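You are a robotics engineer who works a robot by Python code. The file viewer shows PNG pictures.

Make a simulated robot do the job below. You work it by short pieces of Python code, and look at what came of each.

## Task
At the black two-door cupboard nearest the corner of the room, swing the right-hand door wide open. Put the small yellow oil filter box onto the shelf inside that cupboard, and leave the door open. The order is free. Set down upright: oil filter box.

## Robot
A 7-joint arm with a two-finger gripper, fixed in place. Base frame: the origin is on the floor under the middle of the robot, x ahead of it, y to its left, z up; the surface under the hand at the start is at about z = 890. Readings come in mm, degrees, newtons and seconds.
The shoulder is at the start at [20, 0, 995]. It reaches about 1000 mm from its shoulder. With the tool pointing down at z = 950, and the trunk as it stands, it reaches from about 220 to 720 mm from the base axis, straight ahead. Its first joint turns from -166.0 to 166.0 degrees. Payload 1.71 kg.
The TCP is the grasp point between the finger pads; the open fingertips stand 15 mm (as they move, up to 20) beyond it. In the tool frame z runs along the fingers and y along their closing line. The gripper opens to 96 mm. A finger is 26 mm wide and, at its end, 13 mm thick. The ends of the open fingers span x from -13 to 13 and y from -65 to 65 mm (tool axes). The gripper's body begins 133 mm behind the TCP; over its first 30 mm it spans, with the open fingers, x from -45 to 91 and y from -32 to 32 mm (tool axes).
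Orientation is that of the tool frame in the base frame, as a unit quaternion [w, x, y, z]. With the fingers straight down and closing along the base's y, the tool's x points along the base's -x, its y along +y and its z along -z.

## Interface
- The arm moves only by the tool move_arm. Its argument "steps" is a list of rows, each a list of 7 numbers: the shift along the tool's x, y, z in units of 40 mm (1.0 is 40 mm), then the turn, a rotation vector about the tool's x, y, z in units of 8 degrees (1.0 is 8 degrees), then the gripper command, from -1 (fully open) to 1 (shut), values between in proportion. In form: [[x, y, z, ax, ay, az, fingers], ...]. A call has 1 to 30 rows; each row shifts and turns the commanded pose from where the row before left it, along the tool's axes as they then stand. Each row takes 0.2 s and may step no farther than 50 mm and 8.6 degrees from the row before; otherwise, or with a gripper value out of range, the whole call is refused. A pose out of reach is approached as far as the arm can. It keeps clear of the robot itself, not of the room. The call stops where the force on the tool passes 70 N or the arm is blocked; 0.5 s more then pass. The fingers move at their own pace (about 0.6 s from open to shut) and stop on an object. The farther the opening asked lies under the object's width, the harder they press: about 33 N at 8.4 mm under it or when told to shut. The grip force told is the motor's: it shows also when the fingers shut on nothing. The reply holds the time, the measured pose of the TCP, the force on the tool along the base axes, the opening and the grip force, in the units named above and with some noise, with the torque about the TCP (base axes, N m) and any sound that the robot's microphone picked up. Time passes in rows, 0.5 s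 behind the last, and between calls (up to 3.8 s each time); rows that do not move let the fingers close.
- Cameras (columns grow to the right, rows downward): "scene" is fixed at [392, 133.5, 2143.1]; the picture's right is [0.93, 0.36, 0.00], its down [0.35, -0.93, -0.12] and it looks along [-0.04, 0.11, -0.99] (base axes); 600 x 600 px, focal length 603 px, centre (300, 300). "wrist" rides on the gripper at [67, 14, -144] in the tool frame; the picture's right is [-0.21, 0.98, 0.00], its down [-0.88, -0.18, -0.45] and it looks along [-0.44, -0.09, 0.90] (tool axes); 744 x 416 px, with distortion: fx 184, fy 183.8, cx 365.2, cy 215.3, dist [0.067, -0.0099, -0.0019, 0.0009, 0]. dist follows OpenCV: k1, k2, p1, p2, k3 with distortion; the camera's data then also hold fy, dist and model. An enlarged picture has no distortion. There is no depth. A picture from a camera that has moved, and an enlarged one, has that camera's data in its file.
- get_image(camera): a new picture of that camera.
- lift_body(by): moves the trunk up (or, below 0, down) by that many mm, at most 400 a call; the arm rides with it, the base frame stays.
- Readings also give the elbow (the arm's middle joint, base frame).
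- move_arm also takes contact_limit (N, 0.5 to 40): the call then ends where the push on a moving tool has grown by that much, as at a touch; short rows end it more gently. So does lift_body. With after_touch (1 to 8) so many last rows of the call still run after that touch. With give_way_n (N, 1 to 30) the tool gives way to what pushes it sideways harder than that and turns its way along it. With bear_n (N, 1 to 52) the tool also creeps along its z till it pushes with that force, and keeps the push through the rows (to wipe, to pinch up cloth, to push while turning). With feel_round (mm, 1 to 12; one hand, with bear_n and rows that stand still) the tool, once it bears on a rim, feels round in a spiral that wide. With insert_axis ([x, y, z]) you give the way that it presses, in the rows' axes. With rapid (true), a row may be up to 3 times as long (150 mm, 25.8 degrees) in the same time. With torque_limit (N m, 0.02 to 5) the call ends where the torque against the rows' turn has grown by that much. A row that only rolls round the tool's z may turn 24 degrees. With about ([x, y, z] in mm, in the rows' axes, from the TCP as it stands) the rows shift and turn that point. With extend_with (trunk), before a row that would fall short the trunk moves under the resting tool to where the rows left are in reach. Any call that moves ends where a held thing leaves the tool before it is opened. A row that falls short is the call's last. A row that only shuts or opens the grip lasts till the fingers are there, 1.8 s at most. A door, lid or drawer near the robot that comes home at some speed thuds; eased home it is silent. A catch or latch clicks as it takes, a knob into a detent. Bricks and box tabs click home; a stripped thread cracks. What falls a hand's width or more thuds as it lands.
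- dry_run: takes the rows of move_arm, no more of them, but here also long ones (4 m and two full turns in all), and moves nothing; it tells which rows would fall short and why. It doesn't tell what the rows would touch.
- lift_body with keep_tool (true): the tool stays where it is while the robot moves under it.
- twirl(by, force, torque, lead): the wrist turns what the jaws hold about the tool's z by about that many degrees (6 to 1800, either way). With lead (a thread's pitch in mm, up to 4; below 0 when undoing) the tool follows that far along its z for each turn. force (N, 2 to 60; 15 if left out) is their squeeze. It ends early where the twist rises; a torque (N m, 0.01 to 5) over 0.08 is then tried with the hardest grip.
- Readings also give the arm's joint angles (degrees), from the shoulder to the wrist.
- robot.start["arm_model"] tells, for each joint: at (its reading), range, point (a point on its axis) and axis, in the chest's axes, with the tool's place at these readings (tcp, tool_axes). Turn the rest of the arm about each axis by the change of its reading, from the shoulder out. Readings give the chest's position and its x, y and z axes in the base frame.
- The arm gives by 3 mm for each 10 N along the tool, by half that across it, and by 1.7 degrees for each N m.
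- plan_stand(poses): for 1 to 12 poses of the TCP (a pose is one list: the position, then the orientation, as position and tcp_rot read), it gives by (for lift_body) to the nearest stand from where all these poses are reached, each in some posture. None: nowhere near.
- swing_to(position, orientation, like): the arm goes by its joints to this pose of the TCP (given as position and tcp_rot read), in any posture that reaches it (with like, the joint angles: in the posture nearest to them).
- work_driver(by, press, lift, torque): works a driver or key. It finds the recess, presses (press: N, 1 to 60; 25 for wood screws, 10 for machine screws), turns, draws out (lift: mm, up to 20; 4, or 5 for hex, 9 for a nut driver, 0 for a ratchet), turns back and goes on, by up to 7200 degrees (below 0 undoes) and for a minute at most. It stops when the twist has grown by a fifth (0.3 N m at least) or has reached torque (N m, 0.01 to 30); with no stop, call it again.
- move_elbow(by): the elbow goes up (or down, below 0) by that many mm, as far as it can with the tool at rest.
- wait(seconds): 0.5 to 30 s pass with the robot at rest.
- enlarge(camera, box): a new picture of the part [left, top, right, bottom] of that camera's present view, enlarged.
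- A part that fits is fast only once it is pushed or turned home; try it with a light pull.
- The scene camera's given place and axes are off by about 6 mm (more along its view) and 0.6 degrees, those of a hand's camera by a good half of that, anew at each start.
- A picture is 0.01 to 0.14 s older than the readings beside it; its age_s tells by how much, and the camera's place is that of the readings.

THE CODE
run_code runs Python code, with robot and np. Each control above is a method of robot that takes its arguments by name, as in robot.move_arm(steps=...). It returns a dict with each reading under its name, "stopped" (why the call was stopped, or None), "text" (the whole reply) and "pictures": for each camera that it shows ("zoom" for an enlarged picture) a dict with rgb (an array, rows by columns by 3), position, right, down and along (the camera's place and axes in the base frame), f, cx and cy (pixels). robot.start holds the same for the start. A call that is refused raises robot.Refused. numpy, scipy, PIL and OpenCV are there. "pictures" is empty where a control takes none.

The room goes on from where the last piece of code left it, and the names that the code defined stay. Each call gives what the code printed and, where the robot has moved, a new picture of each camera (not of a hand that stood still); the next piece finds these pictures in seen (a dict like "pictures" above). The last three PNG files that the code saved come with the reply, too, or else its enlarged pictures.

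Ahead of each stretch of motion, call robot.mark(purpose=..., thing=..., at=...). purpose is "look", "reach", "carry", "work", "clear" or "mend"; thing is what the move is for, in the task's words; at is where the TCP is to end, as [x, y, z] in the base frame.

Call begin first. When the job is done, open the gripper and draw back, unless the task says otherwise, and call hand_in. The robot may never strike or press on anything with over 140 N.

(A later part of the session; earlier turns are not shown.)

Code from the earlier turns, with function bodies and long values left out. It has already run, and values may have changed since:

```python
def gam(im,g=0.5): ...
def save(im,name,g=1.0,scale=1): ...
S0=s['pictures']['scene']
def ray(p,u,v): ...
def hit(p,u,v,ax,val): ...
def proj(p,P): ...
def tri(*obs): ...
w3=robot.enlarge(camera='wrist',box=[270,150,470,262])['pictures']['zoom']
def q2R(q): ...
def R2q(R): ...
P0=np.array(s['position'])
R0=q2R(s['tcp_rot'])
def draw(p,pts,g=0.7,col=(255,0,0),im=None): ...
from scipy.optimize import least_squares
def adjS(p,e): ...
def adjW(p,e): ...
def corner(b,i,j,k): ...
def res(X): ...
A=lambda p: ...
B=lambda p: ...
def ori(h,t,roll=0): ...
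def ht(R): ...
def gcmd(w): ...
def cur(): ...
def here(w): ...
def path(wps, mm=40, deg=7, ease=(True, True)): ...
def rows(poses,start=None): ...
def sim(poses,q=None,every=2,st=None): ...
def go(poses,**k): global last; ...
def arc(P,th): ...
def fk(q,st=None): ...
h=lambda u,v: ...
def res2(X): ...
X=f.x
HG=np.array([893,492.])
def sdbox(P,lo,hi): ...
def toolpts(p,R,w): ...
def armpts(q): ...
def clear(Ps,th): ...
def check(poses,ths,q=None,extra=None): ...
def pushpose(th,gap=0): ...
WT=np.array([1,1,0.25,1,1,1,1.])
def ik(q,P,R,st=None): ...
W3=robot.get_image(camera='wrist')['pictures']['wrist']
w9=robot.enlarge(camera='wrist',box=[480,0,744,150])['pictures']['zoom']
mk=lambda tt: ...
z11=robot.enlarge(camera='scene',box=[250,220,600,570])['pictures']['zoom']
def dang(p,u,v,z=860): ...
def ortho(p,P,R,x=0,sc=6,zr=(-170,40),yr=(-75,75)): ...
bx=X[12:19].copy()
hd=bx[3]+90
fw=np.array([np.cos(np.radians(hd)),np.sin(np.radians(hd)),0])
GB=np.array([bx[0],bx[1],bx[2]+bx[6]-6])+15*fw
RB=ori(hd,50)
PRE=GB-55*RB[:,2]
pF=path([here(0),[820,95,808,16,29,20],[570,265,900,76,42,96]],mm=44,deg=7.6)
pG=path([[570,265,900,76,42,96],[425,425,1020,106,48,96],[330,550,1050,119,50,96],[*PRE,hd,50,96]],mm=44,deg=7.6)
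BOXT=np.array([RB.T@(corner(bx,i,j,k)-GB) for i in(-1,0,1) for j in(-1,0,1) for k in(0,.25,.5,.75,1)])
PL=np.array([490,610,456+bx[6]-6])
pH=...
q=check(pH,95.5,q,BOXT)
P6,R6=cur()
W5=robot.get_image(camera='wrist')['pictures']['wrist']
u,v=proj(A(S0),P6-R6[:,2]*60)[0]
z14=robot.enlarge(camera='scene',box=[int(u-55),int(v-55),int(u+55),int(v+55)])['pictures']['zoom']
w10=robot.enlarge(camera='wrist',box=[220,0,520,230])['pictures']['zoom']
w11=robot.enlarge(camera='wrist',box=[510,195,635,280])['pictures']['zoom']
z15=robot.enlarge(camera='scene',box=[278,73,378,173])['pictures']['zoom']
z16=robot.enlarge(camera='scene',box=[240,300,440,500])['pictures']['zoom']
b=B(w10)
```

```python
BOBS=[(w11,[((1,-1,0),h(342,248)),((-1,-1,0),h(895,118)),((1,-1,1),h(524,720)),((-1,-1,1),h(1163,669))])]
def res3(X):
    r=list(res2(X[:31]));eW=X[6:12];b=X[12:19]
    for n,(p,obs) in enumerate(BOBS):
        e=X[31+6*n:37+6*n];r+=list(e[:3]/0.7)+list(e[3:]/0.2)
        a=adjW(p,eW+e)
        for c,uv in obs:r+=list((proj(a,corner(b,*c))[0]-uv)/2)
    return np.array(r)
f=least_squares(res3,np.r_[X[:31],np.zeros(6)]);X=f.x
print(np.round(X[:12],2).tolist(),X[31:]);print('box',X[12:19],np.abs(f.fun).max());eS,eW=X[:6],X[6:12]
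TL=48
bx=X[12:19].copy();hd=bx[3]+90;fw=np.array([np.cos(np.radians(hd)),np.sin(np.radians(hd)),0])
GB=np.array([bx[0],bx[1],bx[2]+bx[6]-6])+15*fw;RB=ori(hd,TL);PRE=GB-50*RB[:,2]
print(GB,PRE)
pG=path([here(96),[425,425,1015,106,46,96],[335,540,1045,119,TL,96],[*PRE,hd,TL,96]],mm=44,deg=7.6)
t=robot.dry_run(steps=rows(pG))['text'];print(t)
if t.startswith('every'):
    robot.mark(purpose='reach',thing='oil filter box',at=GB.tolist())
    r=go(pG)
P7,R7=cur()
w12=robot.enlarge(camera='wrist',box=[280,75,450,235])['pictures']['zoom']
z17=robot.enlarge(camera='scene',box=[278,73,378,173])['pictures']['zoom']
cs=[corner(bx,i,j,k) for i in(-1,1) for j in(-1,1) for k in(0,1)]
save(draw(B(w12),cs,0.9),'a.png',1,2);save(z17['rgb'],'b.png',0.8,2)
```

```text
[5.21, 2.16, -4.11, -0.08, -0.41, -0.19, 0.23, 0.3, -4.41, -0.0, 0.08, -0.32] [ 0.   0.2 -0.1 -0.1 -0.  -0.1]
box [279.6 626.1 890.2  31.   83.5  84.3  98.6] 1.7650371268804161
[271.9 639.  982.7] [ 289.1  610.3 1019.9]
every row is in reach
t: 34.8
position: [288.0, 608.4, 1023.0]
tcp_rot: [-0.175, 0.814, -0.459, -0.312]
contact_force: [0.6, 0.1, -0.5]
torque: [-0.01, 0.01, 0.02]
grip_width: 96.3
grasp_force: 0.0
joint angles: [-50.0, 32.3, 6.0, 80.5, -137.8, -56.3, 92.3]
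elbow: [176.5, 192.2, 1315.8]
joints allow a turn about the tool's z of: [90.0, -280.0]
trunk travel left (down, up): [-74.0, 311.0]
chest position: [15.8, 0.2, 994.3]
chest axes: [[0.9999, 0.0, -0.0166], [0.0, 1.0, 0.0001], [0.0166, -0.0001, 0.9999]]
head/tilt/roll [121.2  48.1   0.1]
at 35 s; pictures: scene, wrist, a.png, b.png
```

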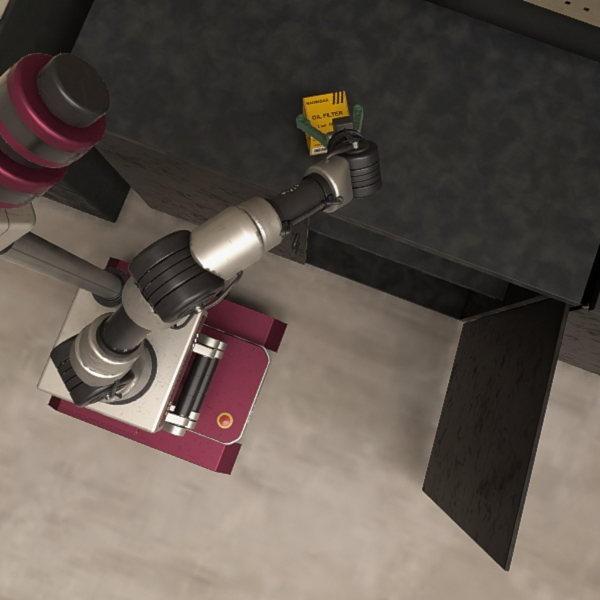

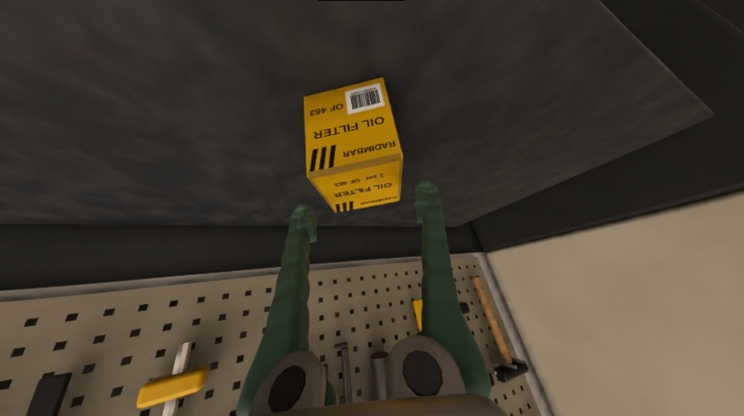

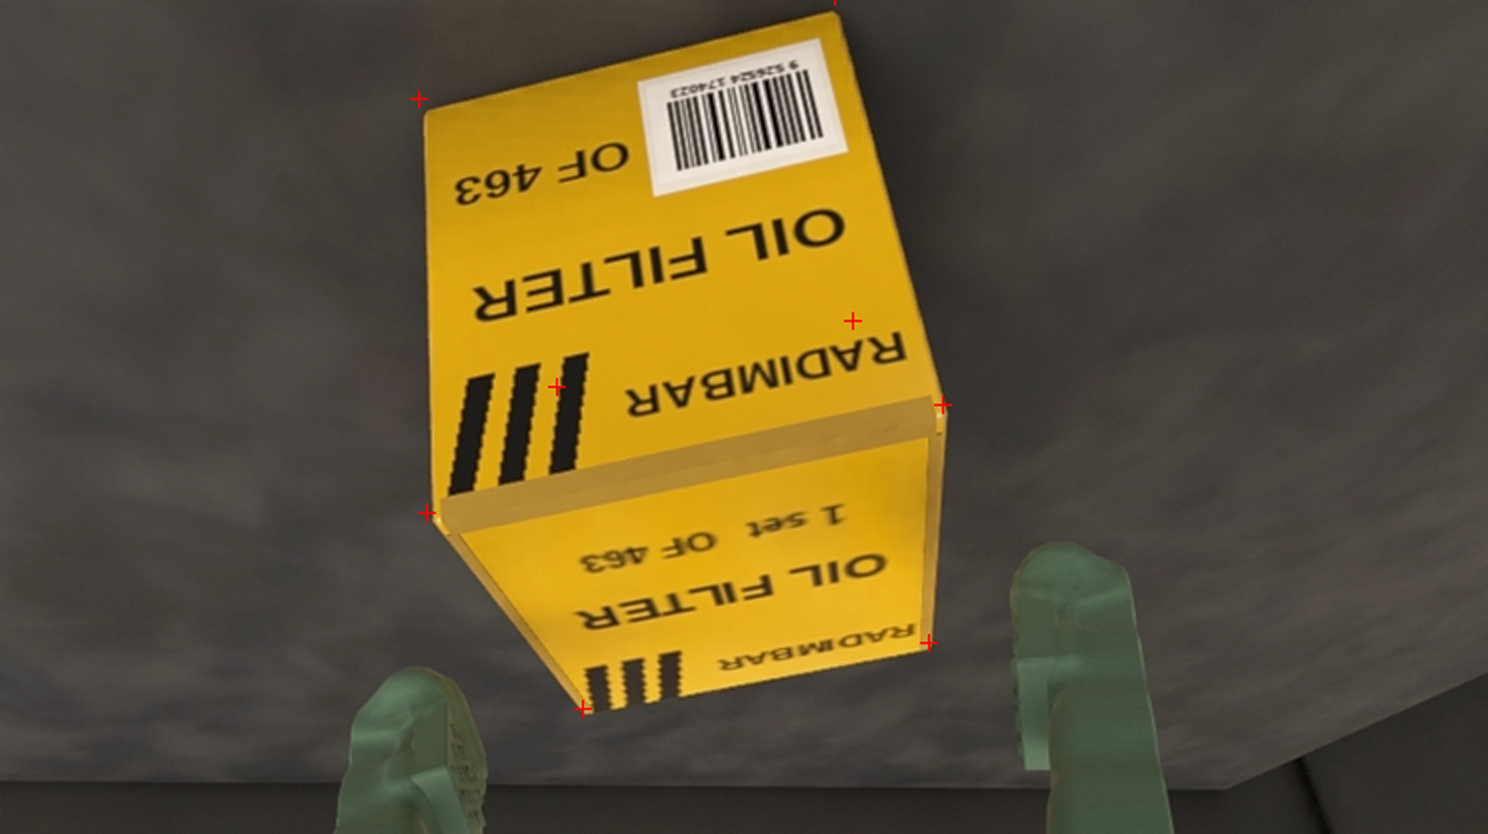

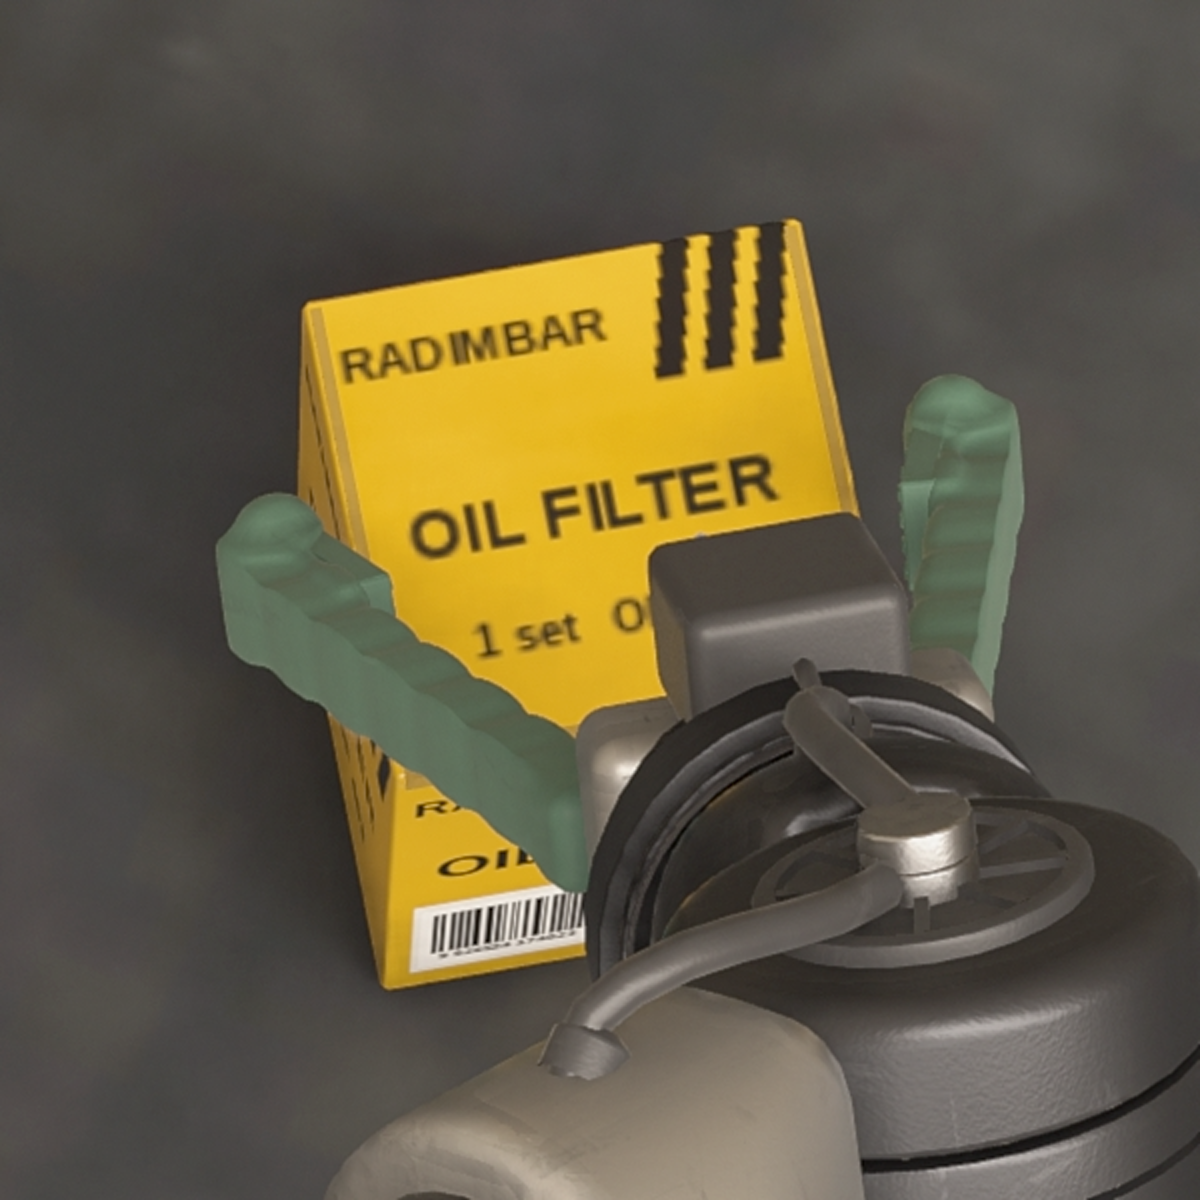

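```python
BOBS.append((w12,[((1,-1,0),h(423,111)),((-1,-1,0),h(838,11)),((1,-1,1),h(433,521)),((-1,-1,1),h(947,413)),((1,1,1),h(588,714)),((-1,1,1),h(933,650))]))
def res4(X):
    r=list(res3(X[:43]));eS,eW=X[:6],X[6:12];e=X[37:43];b_,g_,z_=X[43:46]
    Pt=P7+R7@e[:3]
    for sg,uv in[(1,h(389,578)),(-1,h(899,484))]: r+=list((proj(adjS(z17,eS),Pt+R7@[-b_,sg*g_,z_])[0]-uv)/3)
    for sx,sg,uv in[(-1,1,(548,270)),(1,1,(545,193)),(-1,-1,(172,337)),(1,-1,(133,283))]: r+=list((proj(adjW(w3,eW),P0+R0@[sx*b_,sg*g_,z_])[0]-uv)/(2 if sx<0 else 4))
    return np.array(r)
f=least_squares(res4,np.r_[X[:37],np.zeros(6),8.5,41,-23]);X=f.x
print(np.round(X[:12],2).tolist(),X[31:43],'pad',X[43:]);print('box',X[12:19],np.abs(f.fun).max());eS,eW=X[:6],X[6:12]
print(f.fun[-24:])
bx=X[12:19].copy();hd=bx[3]+90;fw=np.array([np.cos(np.radians(hd)),np.sin(np.radians(hd)),0]);RB=ori(hd,TL)
top=np.array([bx[0],bx[1],bx[2]+bx[6]])
print('top in tool',R7.T@(top-P7)-X[37:40])
print('TCP for contact at (8.5,-16)',top-RB@[8.5,0,-16],GB)
```

```text
[5.5, 3.17, -2.17, -0.11, -0.37, -0.16, -0.02, 2.18, -3.89, 0.07, 0.2, -0.32] [-0.1  0.2 -0.3 -0.2 -0.1 -0.   0.3 -0.6 -0.1  0.2  0.1  0.1] pad [  8.1  41.4 -22.1]
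box [278.5 627.  890.7  31.   83.5  84.2  98.3] 3.2245147524473836
[ 0.4 -0.1 -0.2 -0.6 -0.3  0.2 -0.5  0.4 -0.5  0.2 -0.3 -0.1 -0.1 -0.4  0.7  0.2  1.2  0.4 -0.3  1.7 -0.7  0.1  3.2 -2.4]
top in tool [ 7.  -0.9 39.3]
TCP for contact at (8.5,-16) [269.7 641.6 982.8] [271.9 639.  982.7]
at 35 s; pictures: none, as the robot has not moved
```

```python
f=least_squares(lambda X:res4(X)[:-2],X);X=f.x;eS,eW=X[:6],X[6:12]
bx=X[12:19].copy();top=np.array([bx[0],bx[1],bx[2]+bx[6]])
tt_=R7.T@(top-P7)-X[37:40];print(np.round(X[:12],2).tolist(),bx,X[43:],tt_)
sh=tt_-np.array([7,0,-14.5])
GB=P7+R7@sh
robot.mark(purpose='reach',thing='oil filter box',at=GB.tolist())
r=go([(P7+R7@(sh*[1,1,a]),R7,96) for a in(0.4,0.75,0.9,1.0)],contact_limit=4)
w13=robot.enlarge(camera='wrist',box=[270,85,470,255])['pictures']['zoom']
z18=robot.enlarge(camera='scene',box=[278,73,378,173])['pictures']['zoom']
save(w13['rgb'],'a.png',0.8,2);save(z18['rgb'],'b.png',0.8,2)
```

```text
[5.2, 3.18, -1.53, -0.12, -0.39, -0.15, -0.22, 1.8, -4.45, 0.06, 0.21, -0.38] [278.6 626.9 891.   31.   83.6  84.3  98.4] [  8.6  41.2 -22.1] [ 6.7 -1.1 39. ]
t: 37.9
position: [270.9, 641.2, 983.4]
tcp_rot: [-0.175, 0.813, -0.458, -0.312]
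contact_force: [-0.7, 0.2, 1.5]
torque: [-0.02, 0.04, -0.02]
grip_width: 96.3
grasp_force: 0.0
joint angles: [-52.0, 36.6, 8.0, 79.8, -137.9, -51.0, 92.6]
elbow: [183.4, 218.4, 1295.8]
joints allow a turn about the tool's z of: [90.0, -280.0]
trunk travel left (down, up): [-74.0, 311.0]
chest position: [15.0, 0.7, 993.1]
chest axes: [[0.9999, 0.0, -0.0164], [0.0, 1.0, -0.0001], [0.0164, 0.0001, 0.9999]]
head/tilt/roll [121.2  48.1   0.1]
at 38 s; pictures: scene, wrist, a.png, b.png
```

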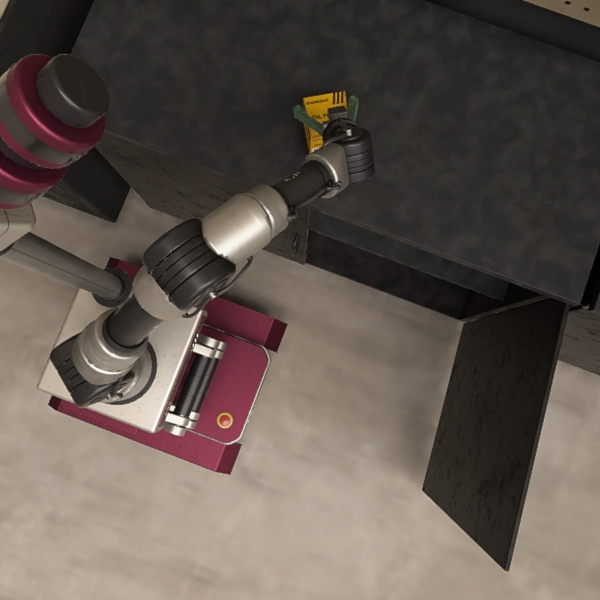

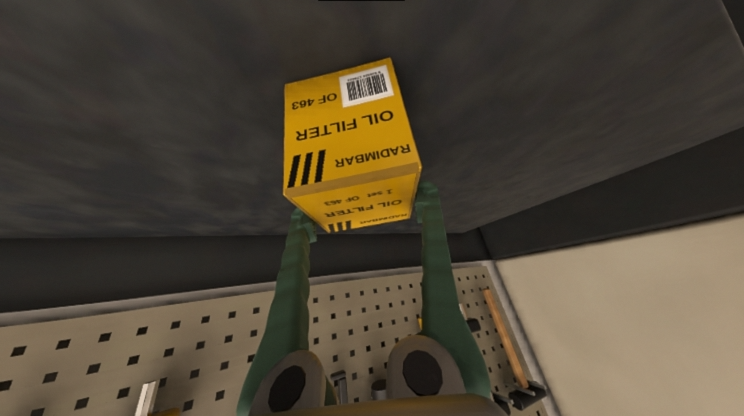

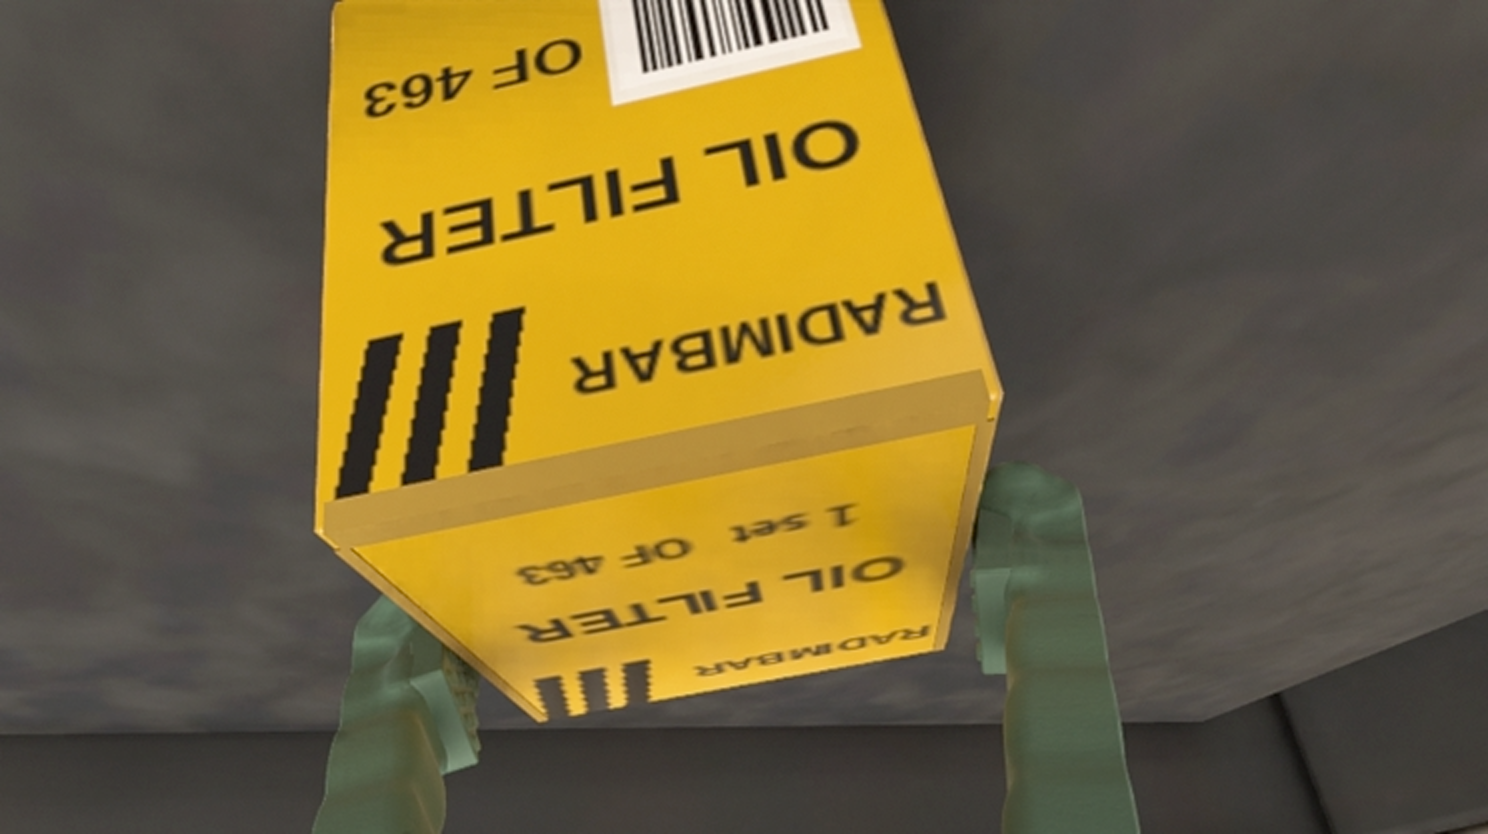

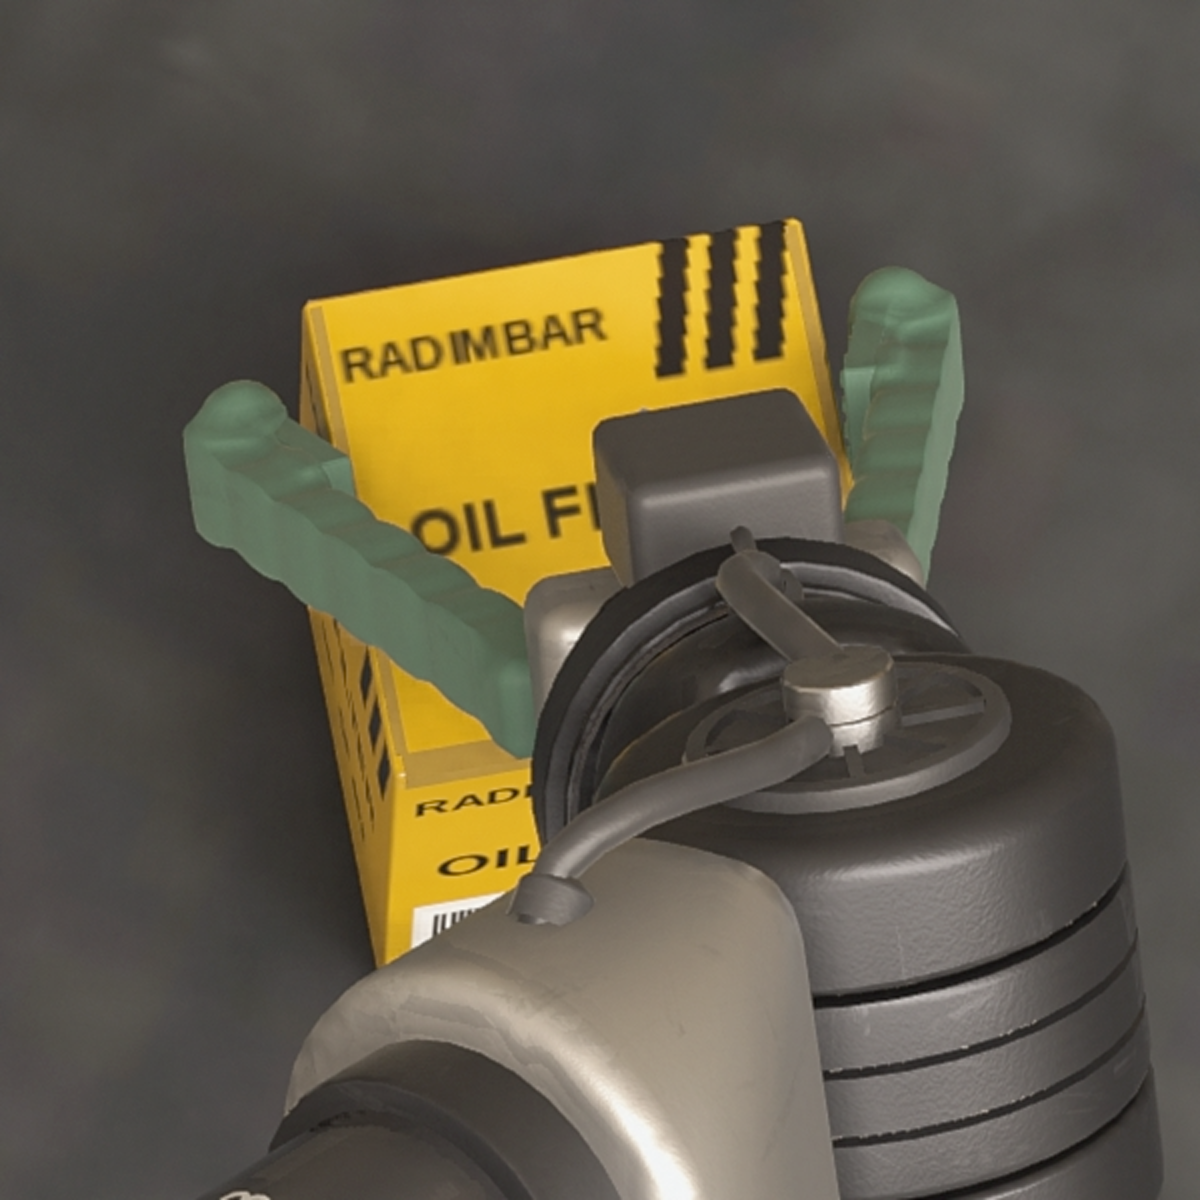

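```python
P8,R8=cur()
r=go([(P8,R8,0)])
w14=robot.enlarge(camera='wrist',box=[265,50,465,255])['pictures']['zoom']
if r['grip_width']>82:
    P8,R8=cur();UP=P8+[6,-10,38]
    robot.mark(purpose='carry',thing='oil filter box',at=UP.tolist())
    r=go([(P8+np.array(d),R8,0) for d in([0,0,3],[0,0,10],[1,-2,21],[4,-6,32],[6,-10,38])])
w15=robot.enlarge(camera='wrist',box=[265,50,465,255])['pictures']['zoom']
z19=robot.enlarge(camera='scene',box=[278,73,378,173])['pictures']['zoom']
save(w14['rgb'],'a.png',0.8,2);save(w15['rgb'],'b.png',0.8,2);save(z19['rgb'],'c.png',0.8,1)
```

```text
t: 38.9
position: [271.2, 641.0, 983.2]
tcp_rot: [-0.175, 0.813, -0.458, -0.312]
contact_force: [-1.7, -0.1, 1.8]
mean force: [-1.16, 0.58, 1.29]
torque: [-0.03, -0.02, 0.02]
grip_width: 95.5
grasp_force: 32.3
joint angles: [-52.0, 36.6, 8.0, 79.9, -137.9, -51.0, 92.6]
elbow: [183.4, 218.4, 1295.8]
joints allow a turn about the tool's z of: [90.0, -280.0]
trunk travel left (down, up): [-74.0, 311.0]
chest position: [14.9, 0.7, 993.1]
chest axes: [[0.9999, 0.0, -0.0164], [0.0, 1.0, -0.0001], [0.0164, 0.0001, 0.9999]]
head/tilt/roll [121.2  48.1   0.1]
t: 40.4
position: [277.0, 629.9, 1021.0]
tcp_rot: [-0.175, 0.813, -0.459, -0.313]
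contact_force: [-0.5, 0.5, -2.2]
torque: [0.04, 0.04, 0.0]
grip_width: 95.5
grasp_force: 32.7
joint angles: [-51.8, 33.9, 6.7, 78.0, -138.8, -55.3, 95.0]
elbow: [175.7, 203.2, 1309.1]
joints allow a turn about the tool's z of: [80.0, -280.0]
trunk travel left (down, up): [-74.0, 311.0]
chest position: [15.1, 0.8, 993.1]
chest axes: [[0.9999, 0.0, -0.0167], [0.0, 1.0, -0.0002], [0.0167, 0.0002, 0.9999]]
head/tilt/roll [121.2  48.    0.2]
at 40 s; pictures: scene, wrist, a.png, b.png, c.png
```

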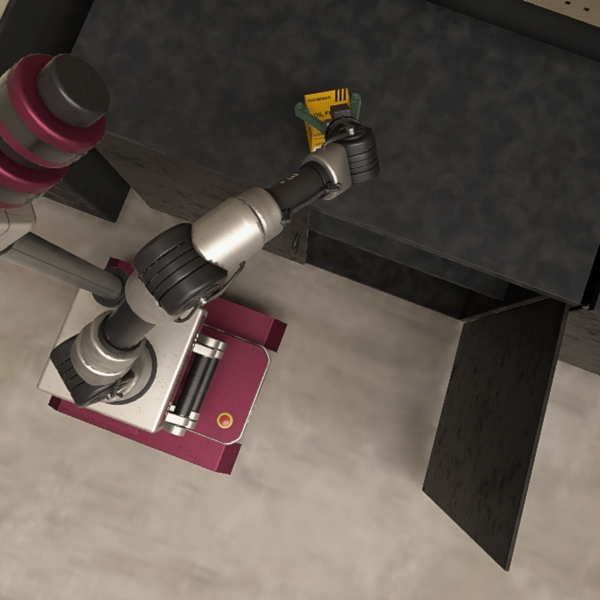

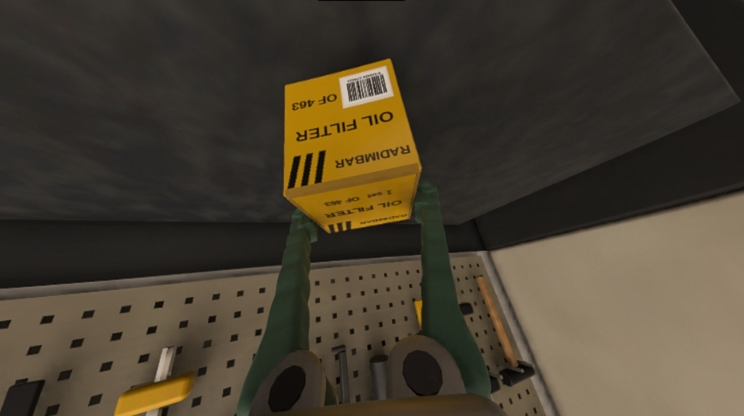

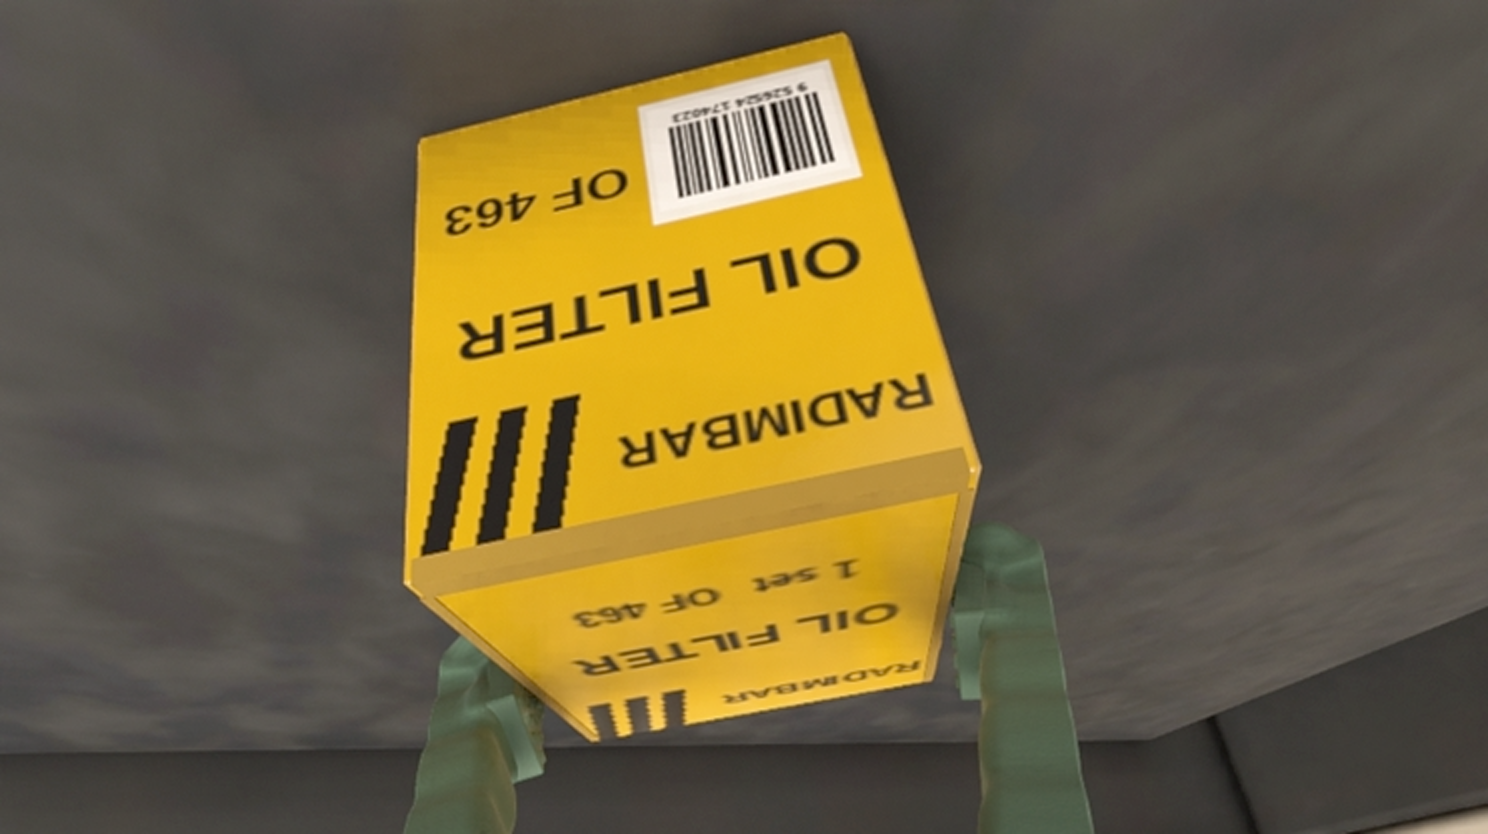

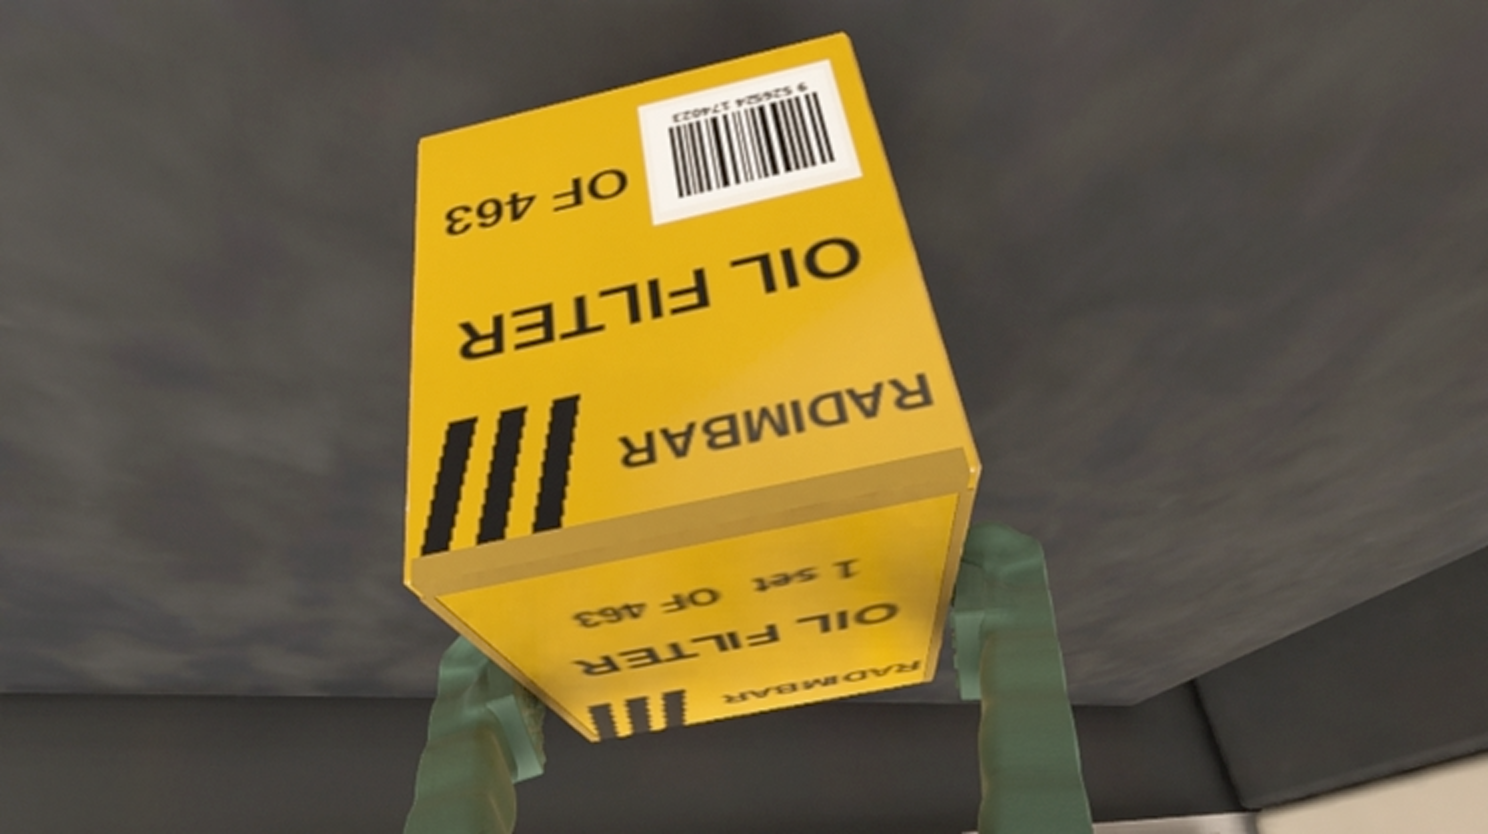

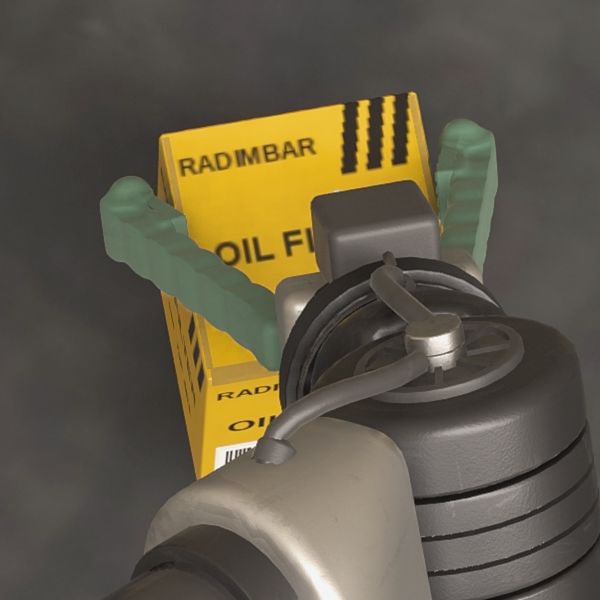

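```python
BOXT=np.array([R8.T@(corner(bx,i,j,k)-P8) for i in(-1,0,1) for j in(-1,0,1) for k in(0,.25,.5,.75,1)])
SHZ=456
def clear(Ps,th):
    P=Ps[:,:3];c,s_=np.cos(np.radians(-th)),np.sin(np.radians(-th));d=P[:,:2]-HG
    Pd=np.c_[HG[0]+c*d[:,0]-s_*d[:,1],HG[1]+s_*d[:,0]+c*d[:,1],P[:,2]]
    o=dict(door=sdbox(Pd,[303,483,20],[894,502,860]),top=sdbox(P,[-330,466,859],[925,1100,891]),rail=sdbox(P,[-330,502,838],[925,1100,860]),left=sdbox(P,[-300,483,20],[299,502,860]),lh=sdbox(P,[267,438,380],[279,483,510]),shelf=sdbox(P,[-280,518,SHZ-20],[880,1050,SHZ]),side=sdbox(P,[872,502,0],[900,1050,870]),plugs=sdbox(P,[580,670,456],[690,770,490]),air=sdbox(P,[80,675,456],[348,850,530]),trunk=sdbox(P,[-200,-170,250],[230,170,815]))
    o={k:(v-Ps[:,3]).min() for k,v in o.items()};k=min(o,key=o.get);return f'{k}:{o[k]:.0f}'
PL=np.array([470,608,548.7])
pH=path([here(0),[375,440,1024,107,TL,0],[445,378,880,95,TL,0],[468,405,680,90,TL,0],[470,505,590,90,TL,0]],mm=38)
q=check(pH,95.5,None,BOXT)
pI=path([[470,505,590,90,TL,0],[470,570,569,90,TL,0],[470,608,562,90,TL,0]],mm=24)
check(pI,95.5,q,BOXT)
t=robot.dry_run(steps=rows(pH+[pI[-1],(PL,ori(90,TL),0)]))['text'];print(t)
if t.startswith('every'):
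    robot.mark(purpose='carry',thing='oil filter box',at=PL.tolist())
    r=go(pH)
W6=robot.get_image(camera='wrist')['pictures']['wrist']
w16=robot.enlarge(camera='wrist',box=[265,50,465,255])['pictures']['zoom']
z20=robot.enlarge(camera='scene',box=[260,180,460,380])['pictures']['zoom']
save(W6['rgb'],'a.png',0.55,2);save(w16['rgb'],'b.png',0.7,2);save(z20['rgb'],'c.png',0.7,2)
```

```text
0 [ 283.  616. 1021.] [120.  48.] [ -50.   32.    7.   81. -138.  -55.   94.] 0.0 {'tip': 'top:111', 'fing': 'top:134', 'body': 'top:168', 'arm': 'trunk:118', 'box': 'top:38'}
1 [ 294.  590. 1022.] [119.  48.] [ -48.   30.    7.   85. -137.  -54.   91.] 0.0 {'tip': 'top:112', 'fing': 'top:135', 'body': 'top:168', 'arm': 'trunk:118', 'box': 'top:39'}
2 [ 309.  556. 1023.] [117.  48.] [ -45.   26.    7.   90. -135.  -53.   88.] 0.0 {'tip': 'top:113', 'fing': 'top:136', 'body': 'top:172', 'arm': 'trunk:118', 'box': 'top:40'}
3 [ 324.  523. 1024.] [115.  48.] [ -41.   24.    6.   95. -134.  -53.   86.] 0.0 {'tip': 'top:113', 'fing': 'top:136', 'body': 'top:182', 'arm': 'trunk:118', 'box': 'top:40'}
4 [ 341.  491. 1024.] [112.  48.] [ -38.   21.    6.   98. -133.  -54.   83.] 0.0 {'tip': 'top:114', 'fing': 'top:137', 'body': 'top:199', 'arm': 'trunk:118', 'box': 'top:41'}
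5 [ 360.  460. 1024.] [109.  48.] [ -34.   20.    5.  101. -132.  -54.   81.] 0.0 {'tip': 'top:114', 'fing': 'top:138', 'body': 'top:219', 'arm': 'trunk:118', 'box': 'top:41'}
6 [ 382.  432. 1022.] [106.  48.] [ -31.   19.    4.  103. -131.  -54.   80.] 0.0 {'tip': 'top:114', 'fing': 'top:142', 'body': 'top:240', 'arm': 'trunk:118', 'box': 'top:38'}
7 [401. 411. 999.] [103.  48.] [ -28.   20.    4.  106. -129.  -51.   76.] 0.0 {'tip': 'top:100', 'fing': 'top:129', 'body': 'top:239', 'arm': 'trunk:118', 'box': 'top:25'}
8 [417. 397. 969.] [100.  48.] [ -26.   22.    4.  108. -126.  -48.   72.] 0.0 {'tip': 'top:83', 'fing': 'top:114', 'body': 'top:229', 'arm': 'trunk:118', 'box': 'top:36'}
9 [429. 387. 936.] [98. 48.] [ -24.   24.    4.  110. -122.  -45.   67.] 0.0 {'tip': 'top:70', 'fing': 'top:100', 'body': 'top:214', 'arm': 'trunk:118', 'box': 'top:48'}
10 [440. 380. 902.] [96. 48.] [ -23.   28.    5.  112. -118.  -42.   61.] 0.0 {'tip': 'top:67', 'fing': 'top:91', 'body': 'top:194', 'arm': 'trunk:118', 'box': 'top:56'}
11 [448. 378. 867.] [94. 48.] [ -22.   32.    5.  113. -113.  -39.   55.] 0.0 {'tip': 'top:69', 'fing': 'top:88', 'body': 'top:173', 'arm': 'trunk:118', 'box': 'top:59'}
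12 [453. 380. 831.] [93. 48.] [ -21.   36.    6.  113. -107.  -36.   49.] 0.0 {'tip': 'top:74', 'fing': 'top:87', 'body': 'top:154', 'arm': 'trunk:118', 'box': 'top:62'}
13 [458. 383. 795.] [92. 48.] [ -21.   40.    7.  112. -101.  -34.   42.] 0.0 {'tip': 'top:92', 'fing': 'top:94', 'body': 'top:140', 'arm': 'trunk:118', 'box': 'top:80'}
14 [462. 388. 759.] [91. 48.] [-20.  45.   8. 111. -96. -32.  36.] 0.0 {'tip': 'top:117', 'fing': 'top:111', 'body': 'top:132', 'arm': 'trunk:118', 'box': 'top:107'}
15 [466. 394. 723.] [90. 48.] [-20.  50.   9. 110. -90. -30.  30.] 0.0 {'tip': 'top:146', 'fing': 'top:130', 'body': 'top:126', 'arm': 'trunk:118', 'box': 'rail:136'}
16 [468. 403. 688.] [90. 48.] [-21.  55.   9. 107. -85. -30.  25.] 0.0 {'tip': 'left:167', 'fing': 'top:148', 'body': 'top:125', 'arm': 'trunk:118', 'box': 'left:137'}
17 [469. 418. 655.] [90. 48.] [-22.  60.  10. 104. -82. -29.  22.] 0.0 {'tip': 'left:162', 'fing': 'top:158', 'body': 'top:126', 'arm': 'trunk:118', 'box': 'shelf:130'}
18 [469. 444. 630.] [90. 48.] [-25.  64.  10.  99. -80. -28.  21.] 0.0 {'tip': 'left:156', 'fing': 'left:151', 'body': 'top:120', 'arm': 'trunk:118', 'box': 'shelf:94'}
19 [470. 474. 608.] [90. 48.] [-27.  68.  10.  94. -80. -26.  23.] 0.0 {'tip': 'shelf:139', 'fing': 'left:139', 'body': 'top:105', 'arm': 'trunk:118', 'box': 'shelf:63'}
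20 [470. 494. 596.] [90. 48.] [-29.  70.  10.  90. -81. -25.  26.] 0.0 {'tip': 'shelf:122', 'fing': 'left:130', 'body': 'top:91', 'arm': 'top:104', 'box': 'shelf:48'}
21 [470. 505. 590.] [90. 48.] [-30.  71.  11.  88. -82. -25.  27.] 0.0 {'tip': 'shelf:115', 'fing': 'left:126', 'body': 'top:84', 'arm': 'top:97', 'box': 'shelf:42'}
0 [470. 513. 587.] [90. 48.] [-31.  72.  11.  87. -82. -24.  28.] 0.0 {'tip': 'shelf:112', 'fing': 'left:123', 'body': 'top:79', 'arm': 'top:91', 'box': 'shelf:39'}
1 [470. 528. 581.] [90. 48.] [-32.  74.  11.  84. -84. -24.  31.] 0.0 {'tip': 'shelf:106', 'fing': 'left:120', 'body': 'top:70', 'arm': 'top:80', 'box': 'shelf:33'}
2 [470. 548. 575.] [90. 48.] [-34.  75.  11.  80. -86. -23.  35.] 0.0 {'tip': 'shelf:100', 'fing': 'left:117', 'body': 'top:60', 'arm': 'top:65', 'box': 'shelf:27'}
3 [470. 568. 570.] [90. 48.] [-36.  77.  10.  76. -90. -22.  41.] 0.0 {'tip': 'shelf:94', 'fing': 'left:117', 'body': 'top:51', 'arm': 'top:50', 'box': 'shelf:21'}
4 [470. 588. 565.] [90. 48.] [-38.  79.   9.  72. -93. -22.  47.] 0.0 {'tip': 'shelf:90', 'fing': 'shelf:113', 'body': 'top:44', 'arm': 'top:36', 'box': 'shelf:17'}
5 [470. 601. 563.] [90. 48.] [-39.  80.   9.  69. -96. -22.  51.] 0.0 {'tip': 'shelf:88', 'fing': 'shelf:111', 'body': 'rail:41', 'arm': 'top:26', 'box': 'shelf:15'}
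6 [470. 608. 562.] [90. 48.] [-40.  81.   8.  67. -97. -23.  53.] 0.0 {'tip': 'shelf:87', 'fing': 'shelf:110', 'body': 'rail:38', 'arm': 'top:21', 'box': 'shelf:14'}
every row is in reach
t: 45.8
position: [471.4, 506.7, 590.6]
tcp_rot: [-0.252, 0.662, -0.66, -0.252]
contact_force: [0.2, 0.1, -3.0]
torque: [0.03, 0.02, -0.02]
grip_width: 95.5
grasp_force: 32.6
joint angles: [-27.8, 72.0, 14.4, 87.9, -83.8, -21.6, 26.8]
elbow: [360.8, 195.0, 1084.5]
joints allow a turn about the tool's z of: [140.0, -210.0]
trunk travel left (down, up): [-74.0, 311.0]
chest position: [16.3, 0.1, 994.0]
chest axes: [[0.9999, 0.0, -0.0168], [0.0, 1.0, -0.0002], [0.0168, 0.0002, 0.9999]]
head/tilt/roll [90.2 48.3 -0.1]
at 46 s; pictures: scene, wrist, a.png, b.png, c.png
```

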